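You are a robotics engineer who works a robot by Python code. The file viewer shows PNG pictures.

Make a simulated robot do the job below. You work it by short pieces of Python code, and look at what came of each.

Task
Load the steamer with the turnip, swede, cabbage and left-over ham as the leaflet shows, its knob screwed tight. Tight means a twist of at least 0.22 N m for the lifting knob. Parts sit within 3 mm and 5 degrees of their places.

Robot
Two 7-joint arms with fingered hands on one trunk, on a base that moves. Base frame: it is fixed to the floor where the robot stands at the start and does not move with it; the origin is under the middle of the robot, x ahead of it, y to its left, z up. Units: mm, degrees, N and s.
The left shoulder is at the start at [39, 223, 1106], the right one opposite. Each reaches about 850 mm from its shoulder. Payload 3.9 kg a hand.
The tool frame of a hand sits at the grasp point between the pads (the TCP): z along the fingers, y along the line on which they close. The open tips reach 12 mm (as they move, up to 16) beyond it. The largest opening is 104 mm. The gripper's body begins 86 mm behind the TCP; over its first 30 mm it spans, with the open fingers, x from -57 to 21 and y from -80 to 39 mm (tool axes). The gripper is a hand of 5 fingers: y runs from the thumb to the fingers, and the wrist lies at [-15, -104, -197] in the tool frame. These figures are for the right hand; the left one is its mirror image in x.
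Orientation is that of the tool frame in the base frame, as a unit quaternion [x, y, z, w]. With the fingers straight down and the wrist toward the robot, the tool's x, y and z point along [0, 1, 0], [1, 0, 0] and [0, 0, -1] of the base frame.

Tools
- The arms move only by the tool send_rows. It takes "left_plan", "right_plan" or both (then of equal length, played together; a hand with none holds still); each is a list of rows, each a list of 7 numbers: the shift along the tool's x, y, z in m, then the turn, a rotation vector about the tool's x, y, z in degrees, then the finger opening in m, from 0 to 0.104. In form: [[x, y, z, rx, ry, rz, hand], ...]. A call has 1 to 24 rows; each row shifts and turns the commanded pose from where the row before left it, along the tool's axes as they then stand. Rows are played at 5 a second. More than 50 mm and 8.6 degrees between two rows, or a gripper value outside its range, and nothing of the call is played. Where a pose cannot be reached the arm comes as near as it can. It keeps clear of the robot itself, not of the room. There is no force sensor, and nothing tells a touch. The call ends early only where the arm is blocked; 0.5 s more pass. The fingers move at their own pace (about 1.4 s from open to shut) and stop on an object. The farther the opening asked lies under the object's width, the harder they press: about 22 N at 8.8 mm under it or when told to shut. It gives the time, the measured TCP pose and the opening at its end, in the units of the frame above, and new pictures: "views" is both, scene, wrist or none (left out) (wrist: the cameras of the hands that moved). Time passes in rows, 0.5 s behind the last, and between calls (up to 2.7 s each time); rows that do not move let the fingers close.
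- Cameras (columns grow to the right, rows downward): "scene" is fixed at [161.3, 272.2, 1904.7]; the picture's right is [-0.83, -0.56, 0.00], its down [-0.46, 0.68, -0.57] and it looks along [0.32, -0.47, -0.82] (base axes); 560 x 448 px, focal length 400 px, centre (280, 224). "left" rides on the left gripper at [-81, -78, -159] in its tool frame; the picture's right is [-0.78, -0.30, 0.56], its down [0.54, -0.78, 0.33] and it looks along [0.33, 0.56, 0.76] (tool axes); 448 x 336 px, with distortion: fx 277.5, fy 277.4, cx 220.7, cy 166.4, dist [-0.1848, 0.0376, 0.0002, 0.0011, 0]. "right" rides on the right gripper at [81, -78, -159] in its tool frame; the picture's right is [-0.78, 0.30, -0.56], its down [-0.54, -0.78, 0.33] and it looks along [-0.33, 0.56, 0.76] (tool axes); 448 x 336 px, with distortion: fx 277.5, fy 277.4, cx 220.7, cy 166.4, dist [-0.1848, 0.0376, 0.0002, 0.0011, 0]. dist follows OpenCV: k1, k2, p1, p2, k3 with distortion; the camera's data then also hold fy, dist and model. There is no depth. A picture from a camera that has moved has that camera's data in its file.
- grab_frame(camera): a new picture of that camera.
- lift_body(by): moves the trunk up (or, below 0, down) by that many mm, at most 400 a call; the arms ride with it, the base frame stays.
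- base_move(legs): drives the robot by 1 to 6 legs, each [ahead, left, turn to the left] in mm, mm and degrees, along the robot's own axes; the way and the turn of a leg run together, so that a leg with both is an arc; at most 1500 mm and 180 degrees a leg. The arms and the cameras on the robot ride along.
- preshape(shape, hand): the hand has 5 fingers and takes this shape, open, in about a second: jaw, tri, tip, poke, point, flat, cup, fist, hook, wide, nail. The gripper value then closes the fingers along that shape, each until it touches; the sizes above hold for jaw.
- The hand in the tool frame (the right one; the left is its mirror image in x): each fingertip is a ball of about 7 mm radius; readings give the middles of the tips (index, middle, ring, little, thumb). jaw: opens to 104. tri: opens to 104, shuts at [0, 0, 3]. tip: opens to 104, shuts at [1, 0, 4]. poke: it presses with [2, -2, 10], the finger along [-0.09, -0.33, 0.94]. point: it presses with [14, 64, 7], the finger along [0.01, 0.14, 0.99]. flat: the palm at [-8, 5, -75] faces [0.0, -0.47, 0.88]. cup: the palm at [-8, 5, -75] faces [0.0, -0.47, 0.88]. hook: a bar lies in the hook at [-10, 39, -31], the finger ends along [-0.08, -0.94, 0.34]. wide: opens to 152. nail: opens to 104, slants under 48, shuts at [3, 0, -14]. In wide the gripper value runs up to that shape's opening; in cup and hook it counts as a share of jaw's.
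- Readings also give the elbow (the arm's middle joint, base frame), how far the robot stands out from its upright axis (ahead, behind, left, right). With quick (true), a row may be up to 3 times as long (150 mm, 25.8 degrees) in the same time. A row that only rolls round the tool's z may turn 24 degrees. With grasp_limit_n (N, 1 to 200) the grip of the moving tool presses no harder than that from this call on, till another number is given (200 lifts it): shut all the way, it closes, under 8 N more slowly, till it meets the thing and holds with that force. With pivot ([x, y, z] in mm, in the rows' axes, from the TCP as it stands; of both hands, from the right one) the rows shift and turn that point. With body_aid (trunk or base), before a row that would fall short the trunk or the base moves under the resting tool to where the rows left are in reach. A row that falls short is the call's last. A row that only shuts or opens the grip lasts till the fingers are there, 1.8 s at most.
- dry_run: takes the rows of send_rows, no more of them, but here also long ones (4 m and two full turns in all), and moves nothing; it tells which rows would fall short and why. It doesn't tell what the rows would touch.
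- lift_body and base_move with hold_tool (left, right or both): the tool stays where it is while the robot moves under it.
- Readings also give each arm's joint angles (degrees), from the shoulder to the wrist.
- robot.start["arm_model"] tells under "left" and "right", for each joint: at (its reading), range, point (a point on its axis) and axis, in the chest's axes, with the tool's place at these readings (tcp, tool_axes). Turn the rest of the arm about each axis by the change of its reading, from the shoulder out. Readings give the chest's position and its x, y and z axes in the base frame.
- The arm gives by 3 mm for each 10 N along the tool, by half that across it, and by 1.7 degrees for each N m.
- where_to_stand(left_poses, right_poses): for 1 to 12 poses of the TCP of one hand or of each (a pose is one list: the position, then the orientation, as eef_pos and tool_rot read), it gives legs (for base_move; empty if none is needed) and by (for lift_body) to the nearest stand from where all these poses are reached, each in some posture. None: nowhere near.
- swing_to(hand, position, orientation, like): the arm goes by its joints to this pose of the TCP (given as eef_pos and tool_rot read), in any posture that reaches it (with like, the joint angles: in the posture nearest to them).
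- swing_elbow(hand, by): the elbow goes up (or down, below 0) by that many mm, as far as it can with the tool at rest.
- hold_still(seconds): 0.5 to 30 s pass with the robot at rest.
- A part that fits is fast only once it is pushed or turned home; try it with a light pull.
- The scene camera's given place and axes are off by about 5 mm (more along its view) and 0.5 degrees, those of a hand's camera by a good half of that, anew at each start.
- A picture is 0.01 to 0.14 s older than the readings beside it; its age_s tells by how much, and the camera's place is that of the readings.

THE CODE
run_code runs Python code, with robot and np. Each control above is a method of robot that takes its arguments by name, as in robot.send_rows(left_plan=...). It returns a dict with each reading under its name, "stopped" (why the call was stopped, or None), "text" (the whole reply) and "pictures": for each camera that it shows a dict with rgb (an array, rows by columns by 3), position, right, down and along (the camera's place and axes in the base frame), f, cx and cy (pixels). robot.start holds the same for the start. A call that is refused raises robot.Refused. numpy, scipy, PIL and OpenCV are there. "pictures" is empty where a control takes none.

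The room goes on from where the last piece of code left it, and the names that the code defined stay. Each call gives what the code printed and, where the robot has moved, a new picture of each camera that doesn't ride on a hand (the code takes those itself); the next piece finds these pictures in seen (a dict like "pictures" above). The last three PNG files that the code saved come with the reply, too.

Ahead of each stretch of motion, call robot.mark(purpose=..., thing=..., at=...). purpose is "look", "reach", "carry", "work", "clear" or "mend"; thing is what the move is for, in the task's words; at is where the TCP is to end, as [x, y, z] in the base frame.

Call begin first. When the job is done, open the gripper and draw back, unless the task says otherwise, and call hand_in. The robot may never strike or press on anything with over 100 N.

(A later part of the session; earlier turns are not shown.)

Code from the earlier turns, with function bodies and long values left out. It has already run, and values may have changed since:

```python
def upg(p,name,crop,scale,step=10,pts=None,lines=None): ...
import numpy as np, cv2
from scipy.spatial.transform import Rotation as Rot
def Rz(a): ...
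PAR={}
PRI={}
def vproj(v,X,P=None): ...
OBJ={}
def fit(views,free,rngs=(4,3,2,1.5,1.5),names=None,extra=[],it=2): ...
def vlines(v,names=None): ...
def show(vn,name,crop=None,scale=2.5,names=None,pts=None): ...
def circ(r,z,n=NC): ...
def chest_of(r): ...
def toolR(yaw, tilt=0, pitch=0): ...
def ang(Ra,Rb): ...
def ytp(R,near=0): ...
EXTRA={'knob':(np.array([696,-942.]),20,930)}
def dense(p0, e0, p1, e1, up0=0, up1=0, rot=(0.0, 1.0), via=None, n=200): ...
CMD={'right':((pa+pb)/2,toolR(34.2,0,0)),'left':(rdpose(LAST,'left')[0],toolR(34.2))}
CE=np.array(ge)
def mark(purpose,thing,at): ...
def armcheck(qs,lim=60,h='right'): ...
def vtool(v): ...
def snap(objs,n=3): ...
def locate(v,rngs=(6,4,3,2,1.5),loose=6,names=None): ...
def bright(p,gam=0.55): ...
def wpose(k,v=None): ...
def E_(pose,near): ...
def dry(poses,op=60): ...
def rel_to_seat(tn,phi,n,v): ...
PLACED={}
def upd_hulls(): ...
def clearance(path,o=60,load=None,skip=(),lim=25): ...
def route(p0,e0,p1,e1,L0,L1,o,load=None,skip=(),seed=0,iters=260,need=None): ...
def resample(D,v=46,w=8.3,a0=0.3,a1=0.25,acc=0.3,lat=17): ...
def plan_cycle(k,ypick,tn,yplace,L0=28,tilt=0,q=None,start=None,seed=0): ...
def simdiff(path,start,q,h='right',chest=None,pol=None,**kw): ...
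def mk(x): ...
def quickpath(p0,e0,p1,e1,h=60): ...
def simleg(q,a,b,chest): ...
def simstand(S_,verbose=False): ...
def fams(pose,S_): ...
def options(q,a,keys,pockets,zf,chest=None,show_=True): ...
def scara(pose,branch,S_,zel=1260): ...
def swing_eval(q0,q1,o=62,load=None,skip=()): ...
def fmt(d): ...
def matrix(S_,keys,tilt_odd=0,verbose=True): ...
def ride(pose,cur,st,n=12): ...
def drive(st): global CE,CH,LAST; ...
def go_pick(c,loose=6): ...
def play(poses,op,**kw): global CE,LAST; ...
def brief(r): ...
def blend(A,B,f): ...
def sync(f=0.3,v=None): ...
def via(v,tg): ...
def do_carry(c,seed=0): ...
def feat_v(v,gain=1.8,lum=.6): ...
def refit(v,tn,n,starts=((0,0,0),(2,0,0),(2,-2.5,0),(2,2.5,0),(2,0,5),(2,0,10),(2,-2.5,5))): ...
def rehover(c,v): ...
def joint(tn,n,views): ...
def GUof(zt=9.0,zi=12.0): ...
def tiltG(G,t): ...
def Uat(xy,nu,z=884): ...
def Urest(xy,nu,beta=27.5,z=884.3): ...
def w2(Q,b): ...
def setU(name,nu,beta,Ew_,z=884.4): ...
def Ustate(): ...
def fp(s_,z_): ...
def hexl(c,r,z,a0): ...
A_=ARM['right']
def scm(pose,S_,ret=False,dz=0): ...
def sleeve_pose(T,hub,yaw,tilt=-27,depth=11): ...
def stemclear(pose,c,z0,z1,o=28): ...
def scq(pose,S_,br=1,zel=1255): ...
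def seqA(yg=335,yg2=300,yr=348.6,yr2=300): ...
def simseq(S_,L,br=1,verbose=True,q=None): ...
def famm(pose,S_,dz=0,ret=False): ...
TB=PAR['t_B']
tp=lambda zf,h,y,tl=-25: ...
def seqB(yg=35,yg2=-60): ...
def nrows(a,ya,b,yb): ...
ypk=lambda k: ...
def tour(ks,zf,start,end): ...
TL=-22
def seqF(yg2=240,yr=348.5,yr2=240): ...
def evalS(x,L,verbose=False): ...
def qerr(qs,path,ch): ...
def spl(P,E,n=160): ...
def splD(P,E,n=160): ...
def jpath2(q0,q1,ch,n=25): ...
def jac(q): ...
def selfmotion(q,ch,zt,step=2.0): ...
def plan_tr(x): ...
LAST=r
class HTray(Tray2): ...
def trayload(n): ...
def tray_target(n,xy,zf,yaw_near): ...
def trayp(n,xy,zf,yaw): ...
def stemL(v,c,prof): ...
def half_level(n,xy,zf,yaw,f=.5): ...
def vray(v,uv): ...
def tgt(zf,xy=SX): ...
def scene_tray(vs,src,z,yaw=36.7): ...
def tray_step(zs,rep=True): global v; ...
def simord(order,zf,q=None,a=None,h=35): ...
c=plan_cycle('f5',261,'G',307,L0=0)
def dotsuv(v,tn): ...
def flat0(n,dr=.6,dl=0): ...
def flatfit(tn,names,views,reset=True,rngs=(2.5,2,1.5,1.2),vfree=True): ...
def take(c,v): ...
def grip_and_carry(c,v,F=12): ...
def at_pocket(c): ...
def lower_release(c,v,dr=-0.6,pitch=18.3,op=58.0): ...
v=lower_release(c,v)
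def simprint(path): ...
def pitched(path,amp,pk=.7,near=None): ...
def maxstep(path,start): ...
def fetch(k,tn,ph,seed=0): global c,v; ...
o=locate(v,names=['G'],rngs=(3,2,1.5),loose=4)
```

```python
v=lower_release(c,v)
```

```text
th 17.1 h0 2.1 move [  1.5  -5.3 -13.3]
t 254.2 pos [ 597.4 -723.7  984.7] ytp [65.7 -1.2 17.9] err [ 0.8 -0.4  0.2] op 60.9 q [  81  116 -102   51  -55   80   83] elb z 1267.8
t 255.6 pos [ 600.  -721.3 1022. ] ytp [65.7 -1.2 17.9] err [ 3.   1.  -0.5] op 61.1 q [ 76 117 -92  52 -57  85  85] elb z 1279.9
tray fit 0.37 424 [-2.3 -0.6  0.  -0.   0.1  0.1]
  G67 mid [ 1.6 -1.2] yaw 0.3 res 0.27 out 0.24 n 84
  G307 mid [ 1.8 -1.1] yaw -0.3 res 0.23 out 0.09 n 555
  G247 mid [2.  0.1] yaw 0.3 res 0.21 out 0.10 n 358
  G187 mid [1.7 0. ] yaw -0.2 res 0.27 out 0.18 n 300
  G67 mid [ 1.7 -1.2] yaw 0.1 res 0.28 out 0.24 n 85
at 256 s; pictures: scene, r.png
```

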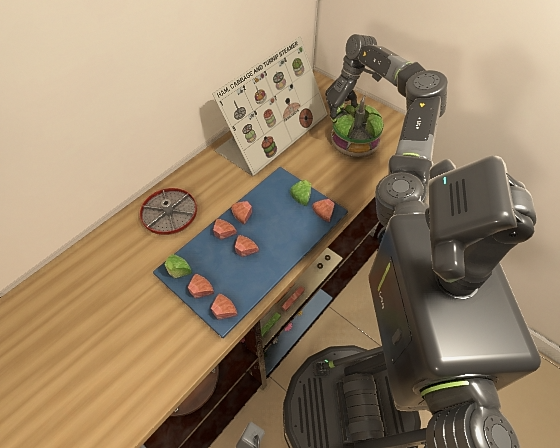

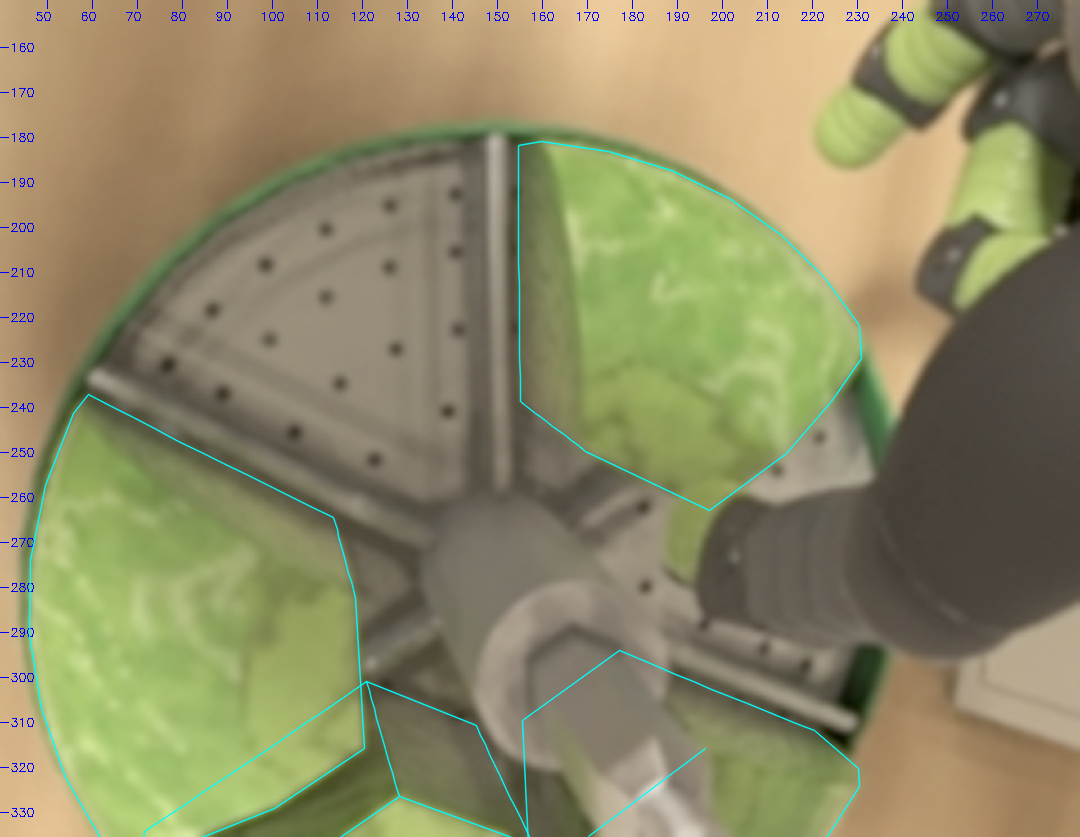

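```python
fetch('m6','G',7)
```

```text
m6 reach 11 len 324 {('hand', 'stem'): (11.7, 0), ('hand', 'hub'): (14.7, 0)}
 rows 12 err 0.0 margin 19 (J2,row 5) end 26 maxdq 12 q [  85.  121. -113.  103.  -54.   51.   99.] elbow [ 315. -618. 1255.] arm {} {}
  carry 15 len 451 {('hand', 'stem'): (15.5, 72)}
 rows 15 err 0.0 margin 16 (J2,row 5) end 36 maxdq 13 q [  74.  111. -102.   39.  -52.   66.  133.] elbow [ 372. -600. 1272.] arm {} {}
pitch +0 sim err 0.0 dq 13 [  74.  111. -102.   39.  -52.   66.  133.]
DRY: every row is in reach
t 258.0 pos [ 575.4 -437.7  962.7] ytp [80.4 -0.2  2.1] err [1.  0.5 2.2] op 64.6 q [  83  124 -103  107  -56   57  104] elb z 1265.0
R85 board fit 0.18 530 view-cmd [0.5 2.1 1.6] view-cam [-0.1  1.  -1.4] piece moved [ 0.1 -0.1  0.7] 0.21 142
t 260.8 pos [ 575.  -440.7  916.6] ytp [81.2  0.4  1.6] err [ 0.7 -0.7  0.9] op 48.6 q [  87  121 -114  103  -55   52   98] elb z 1253.0
gripped [-0.3 -0.5  0.2] 0.27 [ 2.8  0.2 -1.1 -0.1 -0.3  0.1] [[86.6, 0.5, 15.2], [23.4, -0.5, 18.7]]
carry 15 {('hand', 'stem'): (14.6, 72)}
 rows 15 err 0.0 margin 17 (J2,row 5) end 36 maxdq 12 q [  76.  111. -102.   39.  -53.   66.  133.] elbow [ 372. -599. 1271.] arm {} {}
DRY: every row is in reach
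t 264.3 pos [ 631.7 -775.4  998.5] ytp [ 6.9  0.1 19.2] err [ 0.1 -2.3 -0.6] op 48.5 q [  73  112 -101   40  -51   65  133] elb z 1276.6
R87 tray fit 0.21 388 view corr [-3.8  0.2 -0.6 -0.4  0.2 -0.1] held [ 0.1 -0.4  0.   0.9  0.7  0.4] 0.34 119
('heel', array([-1.2,  0.5, 16. ]), 'mid', array([ 0.3,  0.3, 24.7]), 'yaw,tip,roll', array([ 0.5, 18.3,  0.8])) [[86.7, -1.9, 16.3], [23.4, 0.0, 18.3]]
at 264 s; pictures: scene, r0.png, r.png
```

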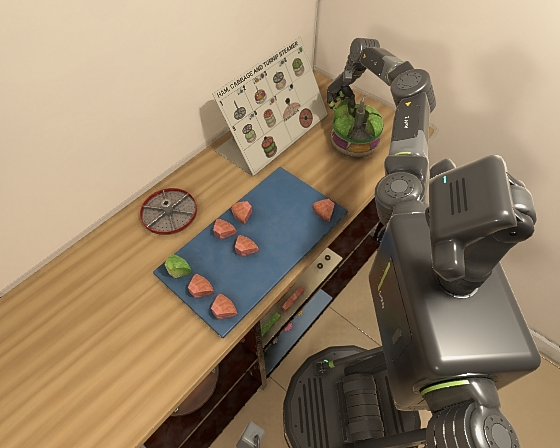

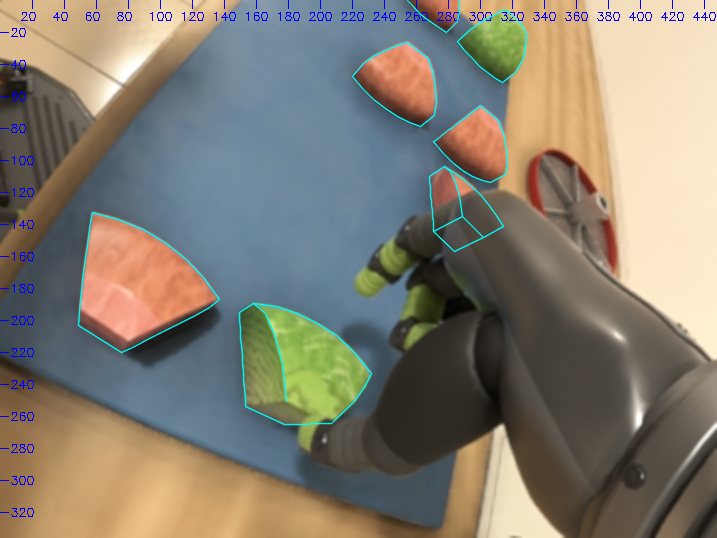

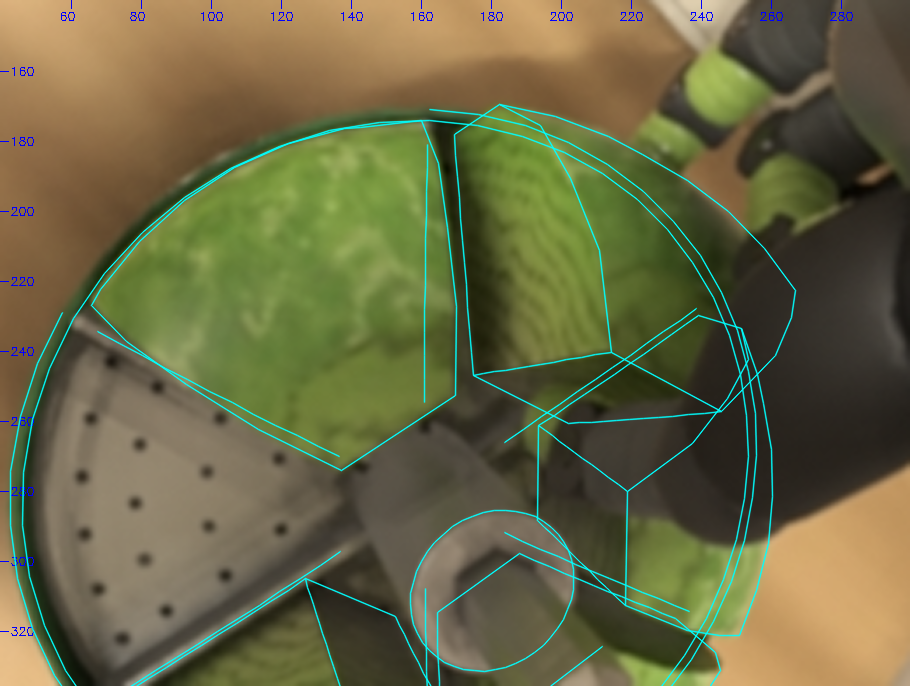

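```python
v=lower_release(c,v,dr=-1.0)
```

```text
th 17.3 h0 3.4 move [ -0.3  -0.1 -12.9]
t 266.2 pos [ 631.3 -773.8  983.8] ytp [ 6.4  0.9 18.4] err [-0.1 -0.1 -2.1] op 57.5 q [  75  112 -104   42  -51   62  133] elb z 1273.3
t 267.5 pos [ 634.  -774.5 1024.7] ytp [ 6.4  0.9 18.4] err [ 1.7 -0.9  0.8] op 57.9 q [ 69 114 -94  42 -54  66 135] elb z 1287.1
tray fit 0.22 381 [-4.1 -0.6 -0.8 -0.3  0.3 -0. ]
  G7 mid [ 2.  -0.2] yaw -0.2 res 0.27 out 0.16 n 112
  G307 mid [ 1.7 -1.1] yaw -0.4 res 0.24 out 0.10 n 643
  G247 mid [ 2. -0.] yaw 0.2 res 0.22 out 0.11 n 376
  G187 mid [ 1.7 -0.1] yaw -0.2 res 0.25 out 0.14 n 343
  G67 mid [ 1.9 -1.2] yaw -0.6 res 0.18 out 0.11 n 316
  G7 mid [ 1.8 -0.1] yaw -0.3 res 0.23 out 0.12 n 113
at 267 s; pictures: scene, r.png
```

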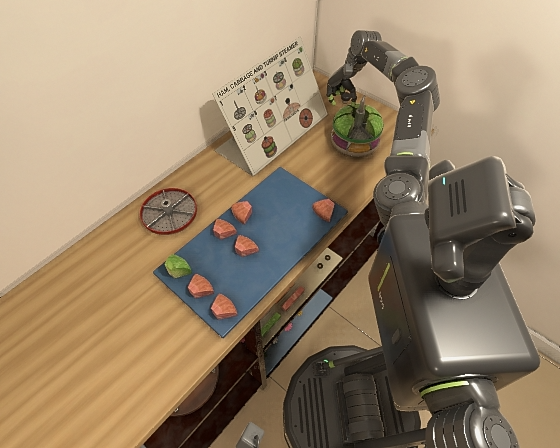

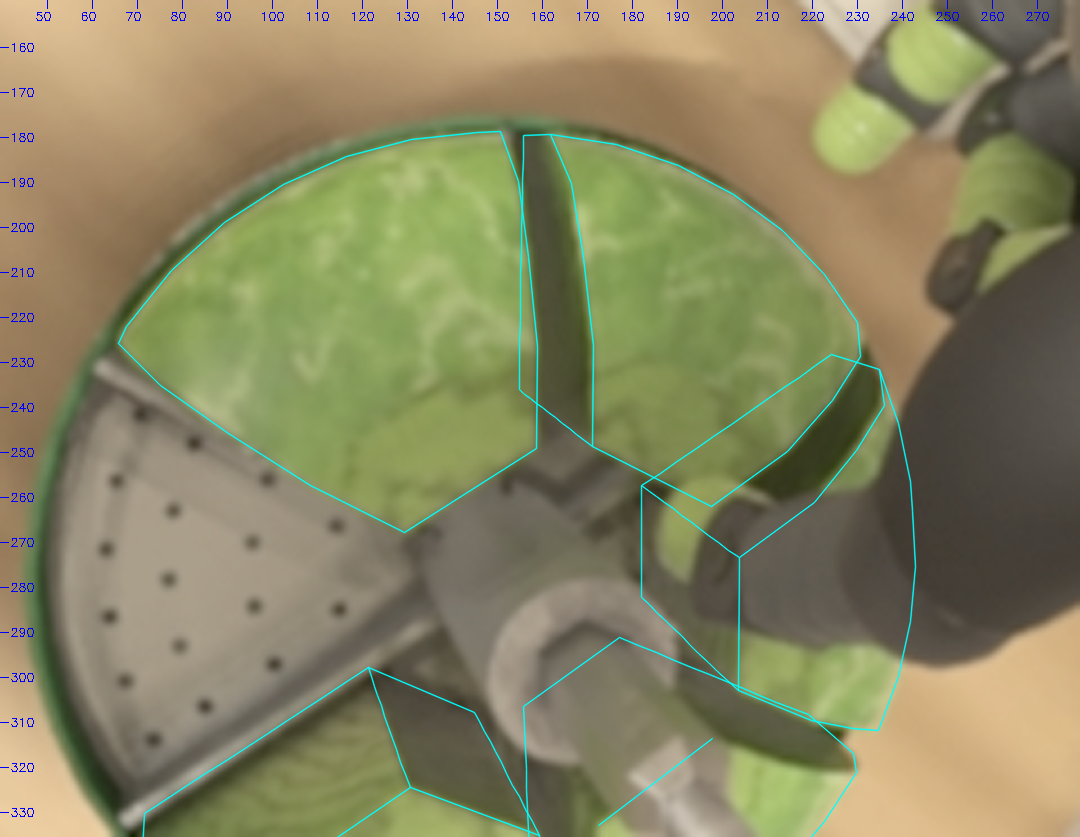

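```python
fetch('f1','G',127)
```

```text
f1 reach 35 len 794 {('hand', 'stem'): (12.8, 0)}
 rows 36 err 0.0 margin 0 (J6,row 26) end 10 maxdq 8 q [  82.   16. -105.   38.  -95.  105.  -25.] elbow [ 545. -154. 1200.] arm {} {}
  carry 24 len 830 {('hand', 'stem'): (15.8, 74)}
 rows 24 err 0.0 margin 0 (J6,row 15) end 10 maxdq 11 q [ 99. 127. -95.  68. -86. 105.  34.] elbow [ 283. -619. 1220.] arm {} {}
pitch +0 sim err 0.0 dq 11 [ 99. 127. -95.  68. -86. 105.  34.]
DRY: every row is in reach
t 275.4 pos [715.7  -8.8 960.7] ytp [264.2   0.1   1.7] err [0.8 3.8 0.2] op 61.8 q [  91   17 -116   43  -84  106  -23] elb z 1243.5
R89 board fit 0.23 412 view-cmd [-0.7  3.5 -1.1] view-cam [ 0.4  0.9 -1. ] piece moved [ 0.   0.  -0.7] 0.26 159
t 277.7 pos [716.6 -14.7 915.4] ytp [264.2   0.1   1.9] err [ 0.9  0.2 -1.7] op 47.4 q [  86   16 -116   39  -85  102  -24] elb z 1214.9
gripped [ 0.2  0.4 -0.5] 0.19 [-1.1 -0.8  1.4  0.   0.1 -0. ] [[88.3, 0.6, 12.2], [25.6, 0.1, 14.9]]
carry 24 {}
 rows 24 err 0.0 margin 1 (J6,row 11) end 13 maxdq 24 q [ 94. 127. -96.  67. -82. 102.  32.] elbow [ 284. -617. 1235.] arm {} {}
DRY: every row is in reach
t 283.2 pos [ 526.6 -727.8  993.5] ytp [127.1  -0.2  19.1] err [ 1.  -2.1 -1.1] op 46.5 q [ 76 126 -98  68 -66  90  30] elb z 1289.1
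R91 tray fit 0.34 324 view corr [-5.1 -1.3  2.3 -0.5  1.  -0.6] held [ 0.8  0.6 -0.1 -0.   1.6  0. ] 0.31 114
('heel', array([ 1.2,  1.9, 13.4]), 'mid', array([ 2.7,  1.9, 22.6]), 'yaw,tip,roll', array([-0.1, 19.2, -1.2])) [[88.9, 0.9, 13.3], [26.0, 1.4, 14.7]]
at 283 s; pictures: scene, r0.png, r.png
```

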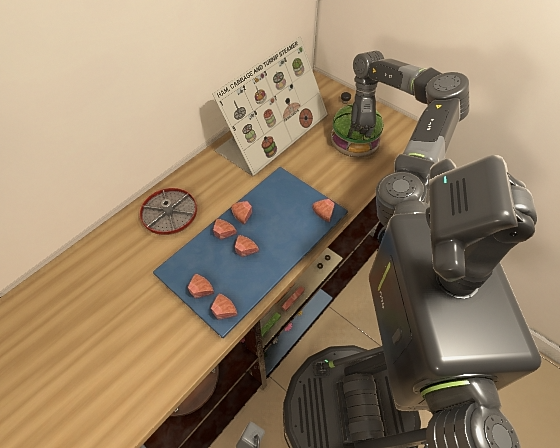

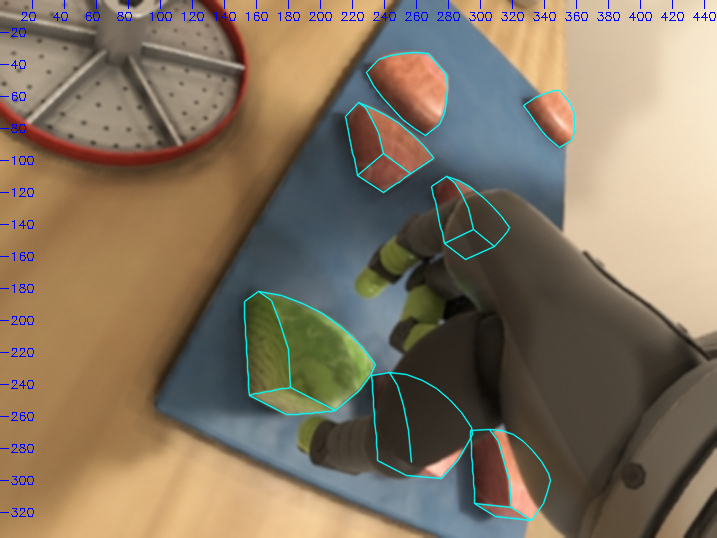

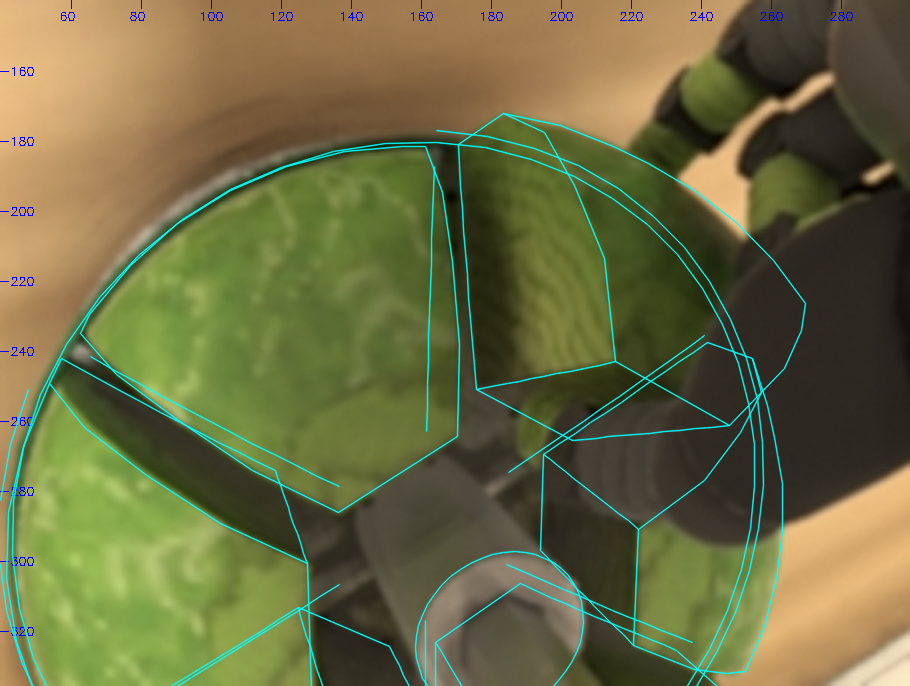

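```python
oth=[p for p in PLACED]; F0=v['F']; v['F']=feat_v(v)
for nm_ in (oth,['G'],['G']+oth):
    PAR['v_'+v['name']]=np.zeros(6); o=locate(v,names=nm_,rngs=(5,4,3,2,1.5),loose=3); print(len(nm_),o[1:],PAR['v_'+v['name']],rel_to_seat('G',c['ph'],c['Hn'],v))
PAR['v_'+v['name']]=np.zeros(6); o=locate(v,names=oth,rngs=(5,4,3,2,1.5),loose=3); print(fit([v['name']],['w_'+c['Hn']],names=[c['Hn']],rngs=(2,1.5))[1:],rel_to_seat('G',c['ph'],c['Hn'],v))
upg(bright(v['p'],.6),'r.png',(35,160,275,336),4.6,lines=vlines(v,oth+[c['Hn']])+[vproj(v,circ(88,953.5+10.7,90)+[566.6,-779.8,0])])
```

```text
5 (np.float64(0.3487230317848978), 281) [-2.3 -2.3  0.2 -0.5  0.3 -0.4] ('heel', array([ 1.7,  3.2, 15.4]), 'mid', array([ 3.3,  3.2, 24.8]), 'yaw,tip,roll', array([-0.1, 19.5, -0.5]))
1 (np.float64(0.12055235482704782), 76) [-1.6 -0.2  1.5  0.1  0.1  0.1] ('heel', array([ 1.8,  3. , 13.9]), 'mid', array([ 3.3,  3. , 23. ]), 'yaw,tip,roll', array([-0. , 19.1,  0.1]))
6 (np.float64(0.3357065882092308), 352) [-2.4 -2.2  0.  -0.4  0.4 -0.3] ('heel', array([ 1.7,  3.2, 15.6]), 'mid', array([ 3.3,  3.3, 24.9]), 'yaw,tip,roll', array([-0.1, 19.4, -0.5]))
(np.float64(0.34480235658715946), 125) ('heel', array([ 1.8,  3.3, 15.3]), 'mid', array([ 3.4,  3.2, 24.6]), 'yaw,tip,roll', array([ 0.3, 19.4, -0.5]))
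at 283 s; pictures: r.png
```

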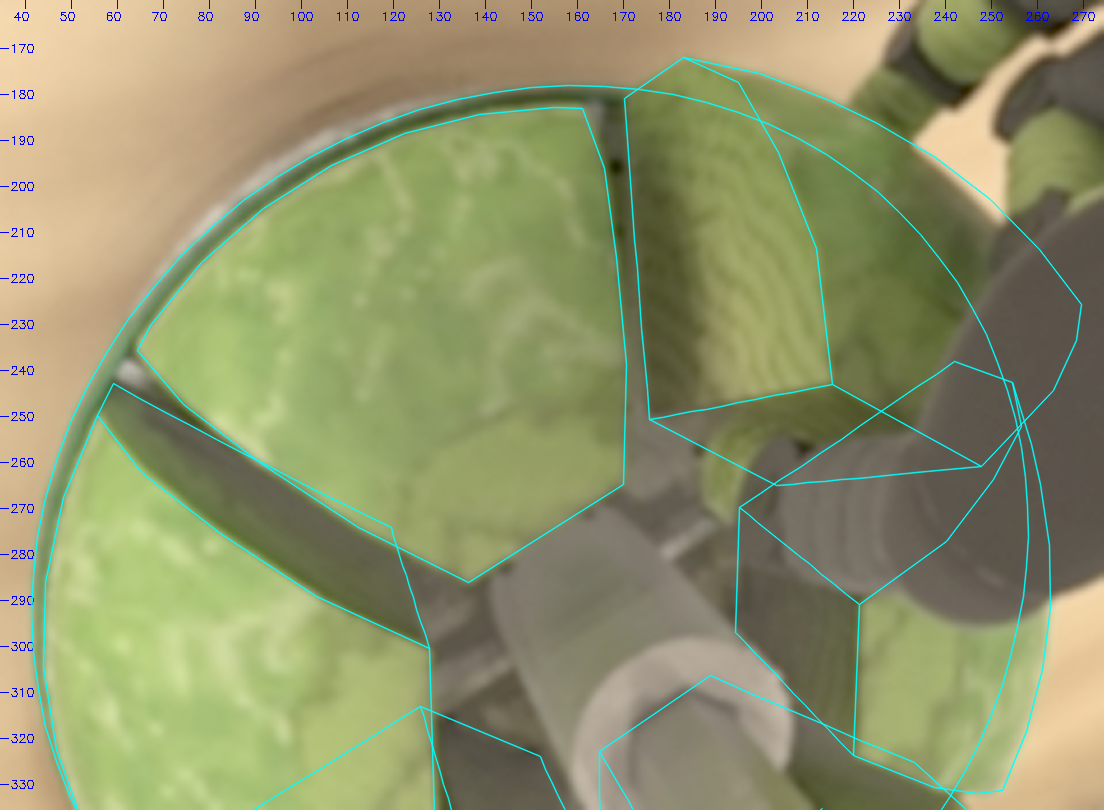

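```python
_snap0=snap
def snap(objs,n=3):
    v=_snap0(objs,n)
    if any(o in('G','R') for o in objs) and PLACED: v['F']=feat_v(v)
    return v
v=lower_release(c,v,dr=-.8)
```

```text
th 18.2 h0 4.8 move [  4.4  -0.5 -10.9]
t 285.7 pos [ 531.9 -730.   980.1] ytp [126.7  -0.7  18.1] err [ 1.9 -3.3 -3.2] op 60.4 q [  77  123 -101   65  -65   90   30] elb z 1281.0
t 287.0 pos [ 531.8 -726.2 1019.9] ytp [126.8  -0.4  17.9] err [ 2.4 -0.3 -1.4] op 58.7 q [ 74 125 -93  66 -65  96  30] elb z 1295.5
tray fit 0.25 382 [-1.9 -1.7  0.9 -0.2  0.3 -0.3]
  G127 mid [ 1.5 -1.1] yaw -1.0 res 0.38 out 0.20 n 117
  G307 mid [ 1.7 -1.1] yaw -0.4 res 0.24 out 0.11 n 632
  G247 mid [ 1.8 -0.1] yaw 0.2 res 0.24 out 0.11 n 583
  G187 mid [ 1.8 -0.1] yaw -0.2 res 0.21 out 0.11 n 552
  G67 mid [ 1.8 -1.2] yaw -0.7 res 0.21 out 0.16 n 419
  G7 mid [ 1.7 -0.2] yaw -0.4 res 0.25 out 0.17 n 121
  G127 mid [ 1.3 -0.9] yaw -1.3 res 0.26 out 0.19 n 118
at 287 s; pictures: scene, r.png
```

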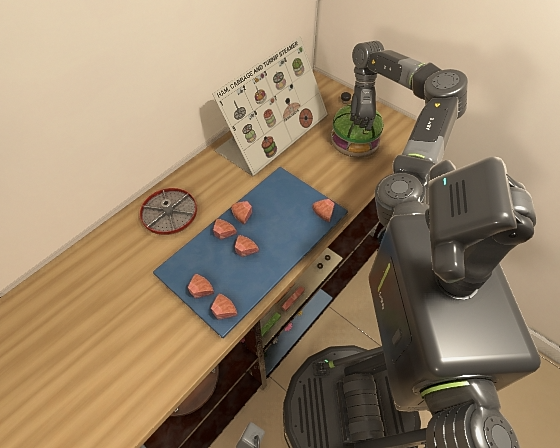

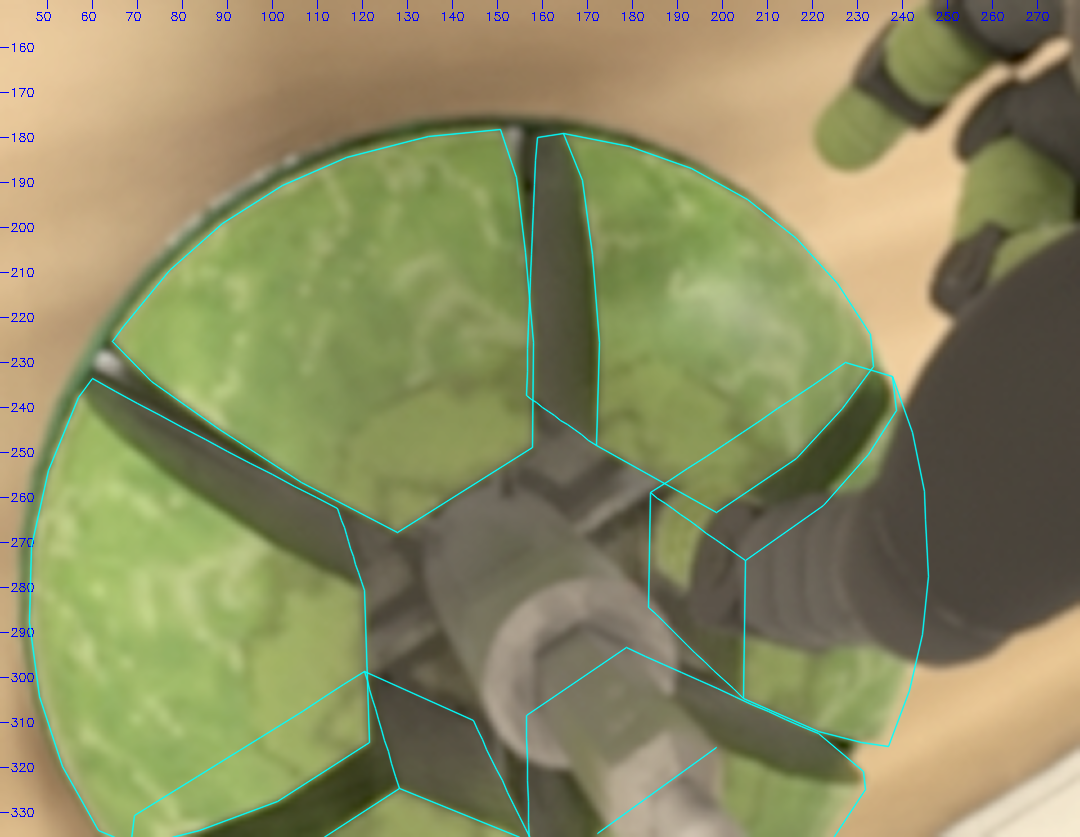

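```python
sync(.3,v); RH=sleeve_pose(PAR['t_R'],44,289.6,TL); RH=(RH[0]+[0,0,30],RH[1]); RHe=E_(RH,289); EXTRA_r=EXTRA.pop('r'); upd_hulls()
D,cl=route(CMD['right'][0],CE,RH[0],RHe,3,22,58); A=resample(D); print(len(A),cl); simprint(A); print(armcheck(simdiff(A,CMD['right'],LAST['right_joint angles'])),clearance(A,58,lim=40))
```

```text
23 {('hand', 'stem'): (12.1, 0), ('hand', 'hub'): (13.6, 0)}
[ 532. -724. 1027.] [129.  -1.  18.] [ 73. 124. -92.  66. -66.  97.  29.] 0.0
[ 542. -708. 1033.] [134.  -1.  17.] [ 72. 123. -90.  68. -67.  98.  28.] 0.0
[ 563. -674. 1040.] [142.  -2.  16.] [ 70. 121. -86.  73. -68. 100.  29.] 0.0
[ 587. -636. 1046.] [150.  -4.  15.] [ 68. 117. -81.  76. -70. 102.  29.] 0.0
[ 611. -600. 1049.] [158.  -5.  15.] [ 66. 112. -76.  79. -73. 105.  29.] 0.0
[ 633. -567. 1050.] [166.  -6.  14.] [ 65. 107. -72.  80. -76. 108.  27.] 0.0
[ 653. -538. 1050.] [174.  -7.  13.] [ 64. 102. -69.  80. -80. 112.  25.] 0.0
[ 671. -511. 1049.] [182.  -8.  12.] [ 56.  97. -59.  80. -84. 114.  22.] 0.0
[ 687. -488. 1047.] [191.  -9.  11.] [ 23.  94. -26.  80. -86. 114.  17.] 0.6
[ 703. -466. 1045.] [199. -10.  10.] [-21.  99.  11.  80. -84. 110.  13.] 4.1
[ 718. -445. 1042.] [207. -11.   9.] [-31. 106.  14.  80. -81. 104.   7.] 0.0
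[ 732. -423. 1039.] [216. -12.   8.] [-38. 111.  16.  80. -80. 100.   3.] 0.0
[ 747. -401. 1035.] [224. -13.   7.] [-43. 115.  18.  80. -81.  96.  -2.] 0.0
[ 763. -377. 1032.] [232. -14.   6.] [-47. 119.  20.  79. -82.  93.  -6.] 0.0
[ 780. -350. 1028.] [240. -16.   5.] [-51. 124.  22.  78. -83.  90. -10.] 0.0
[ 798. -319. 1024.] [249. -17.   4.] [-55. 128.  24.  77. -85.  87. -14.] 0.0
[ 819. -285. 1020.] [257. -18.   4.] [-59. 133.  26.  74. -86.  83. -18.] 0.0
[ 840. -247. 1015.] [266. -19.   3.] [-64. 137.  28.  69. -88.  80. -23.] 0.0
[ 863. -206. 1008.] [274. -20.   2.] [-66. 146.  21.  64. -82.  71. -29.] 0.3
[ 882. -172.  996.] [282. -21.   1.] [-66. 146.  22.  66. -87.  64. -30.] 23.3
[ 891. -155.  982.] [287. -22.   0.] [-66. 146.  20.  68. -90.  58. -30.] 37.6
[ 893. -153.  964.] [290. -22.   0.] [-66. 146.  18.  71. -92.  54. -28.] 46.8
[ 893. -153.  951.] [290. -22.   0.] [-66. 146.  16.  72. -92.  51. -26.] 55.6
{} {('hand', 'stem'): (13.9, 0), ('hand', 'hub'): (17.3, 0), ('hand', 'G187'): (26.4, 0), ('hand', 'G67'): (23.3, 0), ('hand', 'G7'): (39.3, 1), ('hand', 'G127'): (23.2, 0)}
at 287 s; pictures: none, as the robot has not moved
```

```python
def search(gen,n=120,load=None,o=58,need=25,skipn=(2,2),seed=0,tail=[]):
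    rng=np.random.default_rng(seed); ch=chest_of(LAST); res=[]
    for i in range(n):
        x,path=gen(rng); P_=path+tail; qs=simdiff(P_,CMD['right'],LAST['right_joint angles']); e=qerr(qs,P_,ch); dq=np.abs(np.diff(np.vstack([LAST['right_joint angles'],qs]),axis=0)).max(); m=np.minimum(qs-A_.rg[:,0],A_.rg[:,1]-qs)
        if e>3 or qs[-1][0]<50: continue
        cl=clearance(path[skipn[0]:len(path)-skipn[1]],o,load,lim=need); pen=sum(need-x_[0] for x_ in cl.values())
        res.append((len(path)+max(dq,10)*.4+3*np.exp(-m.min()/3)+pen*.3,x,path,qs,dq,m.min(),cl))
    res.sort(key=lambda r:r[0])
    for r_ in res[:4]: print(round(r_[0],1),np.round(r_[1]),len(r_[2]),'dq %.0f m %.0f'%r_[4:6],r_[3][len(r_[2])-1].round(),r_[6])
    return res
p0=CMD['right'][0]
def gen(rng):
    x=np.array([rng.uniform(560,680),rng.uniform(-560,-480),rng.uniform(1005,1040),rng.uniform(165,200),rng.uniform(700,830),rng.uniform(-320,-220),rng.uniform(985,1010),rng.uniform(225,262),rng.uniform(10,26),rng.uniform(-12,2)])
    return x,resample(splD([p0,p0+[-4,12,12],x[:3],x[4:7],RH[0]+[-8,-8,22],RH[0]],[CE,CE+[3,0,0],[x[3],0,20],[x[7],x[9],x[8]],RHe+[-5,2,2],RHe]))
res=search(gen,150,skipn=(3,0))
```

```text
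26.0 [ 606. -551. 1024.  178.  779. -318.  989.  245.   20.  -11.] 22 dq 8 m 13 [  76.   42.  -86.   55. -137.   85.  -45.] {}
26.1 [ 630. -516. 1033.  185.  737. -279. 1005.  248.   25.   -7.] 22 dq 9 m 12 [  75.   42.  -84.   55. -139.   86.  -46.] {}
26.1 [ 640. -526. 1010.  188.  797. -304. 1002.  238.   25.   -1.] 22 dq 8 m 11 [  77.   42.  -89.   55. -135.   85.  -44.] {}
26.1 [ 622. -511. 1036.  183.  749. -294.  993.  246.   23.   -6.] 22 dq 8 m 11 [  75.   42.  -85.   55. -138.   86.  -45.] {}
at 287 s; pictures: none, as the robot has not moved
```

```python
A=res[0][2]; print(clearance(A,58,lim=30),armcheck(res[0][3]))
if dry(A):
    mark('reach','red tray',RH[0]-[0,0,30]); play(A,np.interp(np.arange(len(A)),[3,12],[58,48]))
    v=_snap0(['R'],4); w0=PAR['t_R'].copy(); PRI['t_R']=(w0.copy(),np.array([5,5,4,3.]))
    print(fit([v['name']],['t_R'],names=['R'],rngs=(7,5,4,3,2,1.5))[1:],PAR['t_R']-w0)
    PRI['ts_R']=(np.array([87.9,10.7,85.3,9.9,15.2,44,7.5,-2.6]),np.array([.2,.5,.2,.5,.3,3,.5,.4])); print(fit([v['name']],['t_R','ts_R'],names=['R'],rngs=(2,1.5,1.5))[1:],PAR['t_R'],PAR['ts_R'])
    T=PAR['t_R']; upg(bright(v['p'],.8),'r.png',(90,140,310,336),5,lines=vlines(v,['R'])+[vproj(v,hexl(T,8.5,T[3]+PAR['ts_R'][5],T[2]))],pts=dotsuv(v,'R'))
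```

```text
{('hand', 'stem'): (27.2, 0)} {}
DRY: every row is in reach
t 292.5 pos [ 890.  -155.5  953.2] ytp [289.5 -22.3  -0.1] err [-2.5 -3.   2. ] op 47.4 q [  77   44  -88   59 -137   87  -43] elb z 1190.4
(np.float64(0.12844306581611836), 414) [-2.2 -0.5  0.1  2.5]
(np.float64(0.1024209571954024), 415) [ 891.4 -152.3   25.3  887.3] [88.1 11.2 85.3 10.1 15.1 43.3  7.5 -2.6]
at 293 s; pictures: scene, r.png
```

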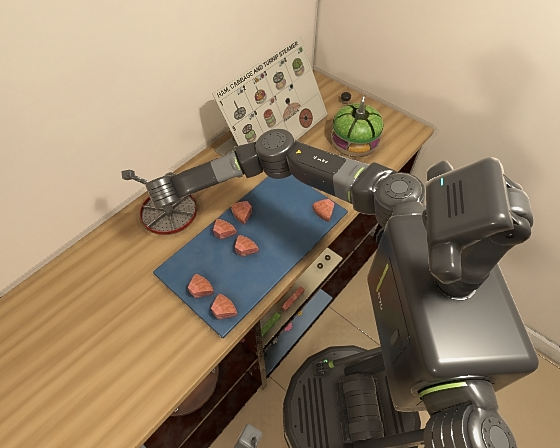

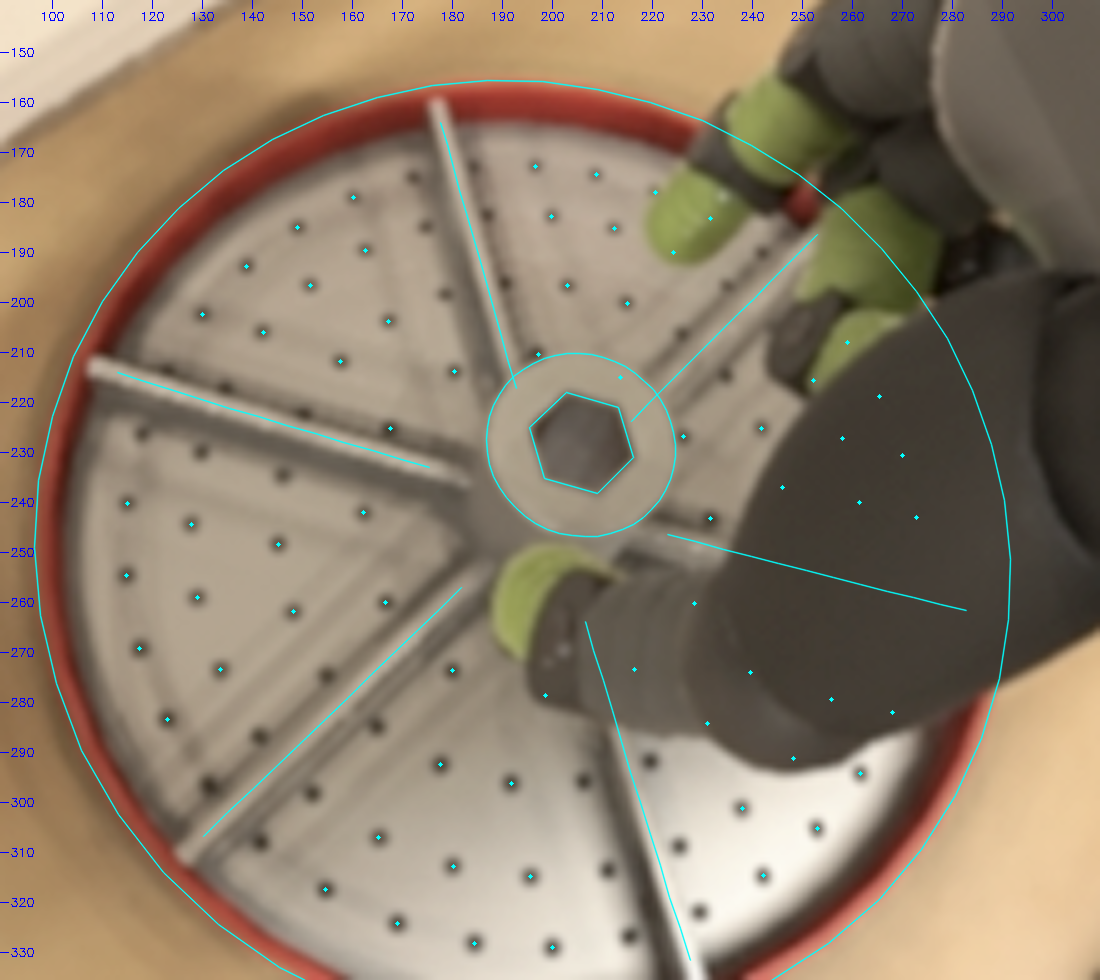

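```python
sync(.3,v); gpw=sleeve_pose(PAR['t_R'],PAR['ts_R'][5],289.6,TL); gp=via(v,gpw); gp=(gp[0]*.7+gpw[0]*.3,gp[1]); p0=CMD['right']; d=gp[0]-p0[0]; print(d)
down=[(p0[0]+d*[fx,fx,fz],blend(p0,gp,fx)[1]) for fx,fz in ((.8,.25),(1,.62),(1,.9),(1,1))]
mark('reach','red tray',gp[0]); r=play(down+[gp,gp],[48]*(len(down)+1)+[0],grasp_limit_n=20); print(r['right_fingertips'])
v=_snap0(['R'],4); w0=PAR['t_R'].copy(); PRI['t_R']=(w0.copy(),np.array([3,3,3,3.])); print(fit([v['name']],['t_R'],names=['R'],rngs=(4,3,2,1.5))[1:],PAR['t_R']-w0)
pt,Rt=vtool(v); T=PAR['t_R']; print((np.array(r['right_fingertips'])[[0,4]]@Rt.T+pt-[T[0],T[1],T[3]])@Rz(289.6))
OBJ['HR']=HTray('HR','R',vtool(v)); v['objs']=['HR']; print(fit([v['name']],['w_HR'],names=['HR'],rngs=(2,1.5))[1:],PAR['w_HR'])
upg(bright(v['p'],.8),'r.png',(80,120,320,336),4.5,lines=vlines(v,['HR']))
sync(.3,v); p0=CMD['right'][0]; S1_=trayp('HR',[592,-525],1035,253); S2_=trayp('HR',[578,-650],1090,244); HV=tray_target('HR',TB[:2],1088,240)
def tailR(S1_):
    B2=resample(splD([S1_[0],(S1_[0]+S2_[0])/2+[0,8,8],S2_[0]],[E_(S1_,260),(E_(S1_,260)+E_(S2_,260))/2,E_(S2_,260)])); B3=resample(dense(S2_[0],E_(S2_,250),HV[0],E_(HV,240)),v=35)
    return B2+B3+[(HV[0]-[0,0,z],HV[1]) for z in np.linspace(10,70,6)]
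def gen(rng):
    x=np.array([rng.uniform(660,740),rng.uniform(-330,-260),rng.uniform(1015,1050),rng.uniform(262,290)])
    return x,resample(splD([p0,p0+[-2,0,25],p0+[-35,-15,75],x[:3],S1_[0]],[CE,CE,CE-[2,0,0],[x[3],CE[1],0],E_(S1_,260)]),a0=.25)
res=search(gen,40,trayload('HR'),22,need=45,skipn=(3,0),tail=tailR(S1_))
```

```text
[  0.5   0.9 -30.2]
t 295.5 pos [ 891.6 -153.3  922.7] ytp [289.9 -21.6   0.2] err [-0.5 -1.   1.1] op 17.0 q [  74   42  -88   54 -137   83  -43] elb z 1177.3
[[0.2, 15.6, 5.1], [-8.5, -3.0, -53.2], [-24.7, -7.2, -60.8], [-36.4, -7.1, -65.6], [-0.4, -20.7, 2.7]]
(np.float64(0.12445663125263763), 411) [ 0.   0.9 -0.1 -0.5]
[[ 17.6   2.4  29.8]
 [-18.7   0.8  31.9]]
(np.float64(0.10611376089407193), 410) [-0.2  0.  -0.2 -0.1 -0.3  0. ]
19.5 [ 718. -329. 1042.  276.] 14 dq 12 m 4 [  80.  120.  -84.  129. -121.  110.  -23.] {}
19.6 [ 692. -316. 1018.  278.] 14 dq 13 m 5 [  78.  120.  -83.  129. -121.  109.  -22.] {}
19.8 [ 721. -295. 1034.  284.] 14 dq 13 m 4 [  80.  120.  -84.  129. -121.  110.  -23.] {}
20.5 [ 729. -292. 1025.  274.] 14 dq 11 m 1 [  78.  120.  -83.  129. -121.  109.  -22.] {}
at 296 s; pictures: scene, r.png
```

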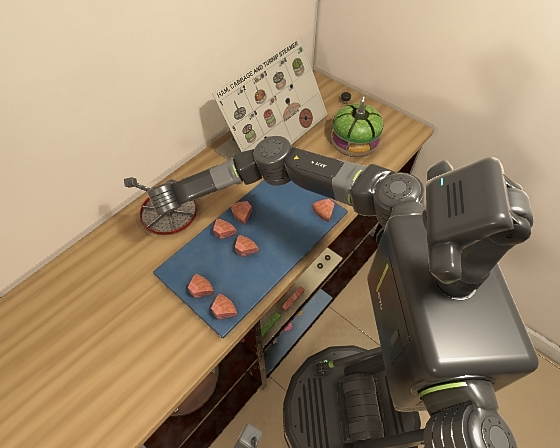

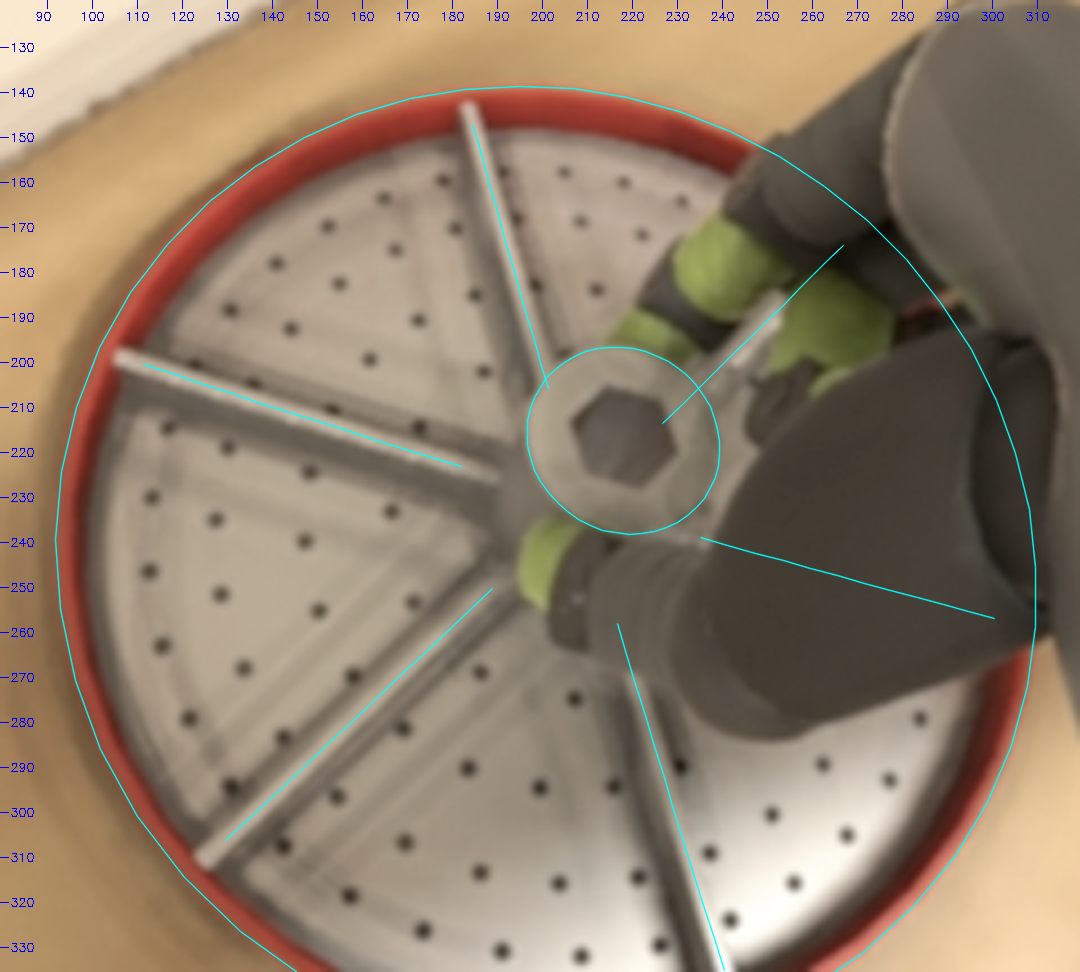

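```python
S2_=trayp('HR',[578,-650],1089,244)
def gen(rng):
    x=np.array([rng.uniform(680,740),rng.uniform(-330,-280),rng.uniform(1015,1050),rng.uniform(268,285),rng.uniform(595,630),rng.uniform(1055,1090),rng.uniform(252,262)])
    return x,resample(splD([p0,p0+[-2,0,25],p0+[-35,-15,75],x[:3],[x[4],-520,x[5]],S2_[0]],[CE,CE,CE-[2,0,0],[x[3],CE[1],0],[x[6],CE[1],0],E_(S2_,250)]),a0=.25)
tl_=resample(dense(S2_[0],E_(S2_,250),HV[0],E_(HV,240)),v=35)+[(HV[0]-[0,0,z],HV[1]) for z in np.linspace(10,70,6)]
res=search(gen,40,trayload('HR'),22,need=45,skipn=(3,3),tail=tl_); Bp=res[0][2]; print(clearance(Bp[3:],22,trayload('HR'),lim=50))
if dry(Bp):
    mark('carry','red tray',HV[0]-[0,0,70]); play(Bp,0)
    v=_snap0(['HR'],4); print(fit([v['name']],['w_HR'],names=['HR'],rngs=(6,4,3,2,1.5))[1:],PAR['w_HR']); tG,RG=wpose('HR',v); print(tG,Rot.from_matrix(RG).as_euler('ZYX',degrees=True),RG[:,2].round(3).tolist(),LAST['right_fingertips'])
    prof_=[(7.3,1000),(7.3,1059),(3.7,1063),(3.7,1077.5),(0,1077.5)]; uv=vproj(v,np.array([[TB[0],TB[1],1062]]))[0].round().astype(int)
    upg(bright(v['p'],.9),'r.png',(uv[0]-25,uv[1]-25,uv[0]+25,uv[1]+30),16,step=5,lines=stemL(v,TB,prof_)); show(v['name'],'r2.png',None,2.2)
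```

```text
22.0 [ 733. -304. 1027.  285.  606. 1061.  261.] 17 dq 12 m 10 [  79.  132.  -77.  114. -121.  105.  -41.] {}
22.2 [ 723. -329. 1042.  277.  628. 1057.  260.] 17 dq 12 m 5 [  79.  132.  -77.  114. -121.  106.  -41.] {}
22.3 [ 740. -283. 1031.  281.  612. 1074.  260.] 17 dq 12 m 5 [  80.  132.  -77.  114. -121.  106.  -41.] {}
22.3 [ 727. -290. 1026.  282.  603. 1068.  256.] 17 dq 12 m 6 [  79.  132.  -77.  114. -121.  105.  -41.] {}
{('load', 'stem'): (34.9, 13)}
DRY: every row is in reach
t 300.1 pos [ 578.6 -651.5 1124.1] ytp [244.2 -21.3   0.3] err [1.1 0.6 0.4] op 17.1 q [  71  133  -75  115 -117  101  -37] elb z 1322.8
(np.float64(0.13415197095259465), 404) [ 1.2  0.3 -0.   1.  -1.1 -2.8]
[ 577.9 -650.3 1088.3] [-23.3  -0.8   1.2] [-0.021, -0.013, 1.0] [[1.3, 15.0, 4.1], [-8.1, -2.3, -58.8], [-24.8, -3.8, -64.4], [-37.4, -4.8, -71.5], [1.9, -20.0, 2.9]]
at 300 s; pictures: scene, r.png, r2.png
```

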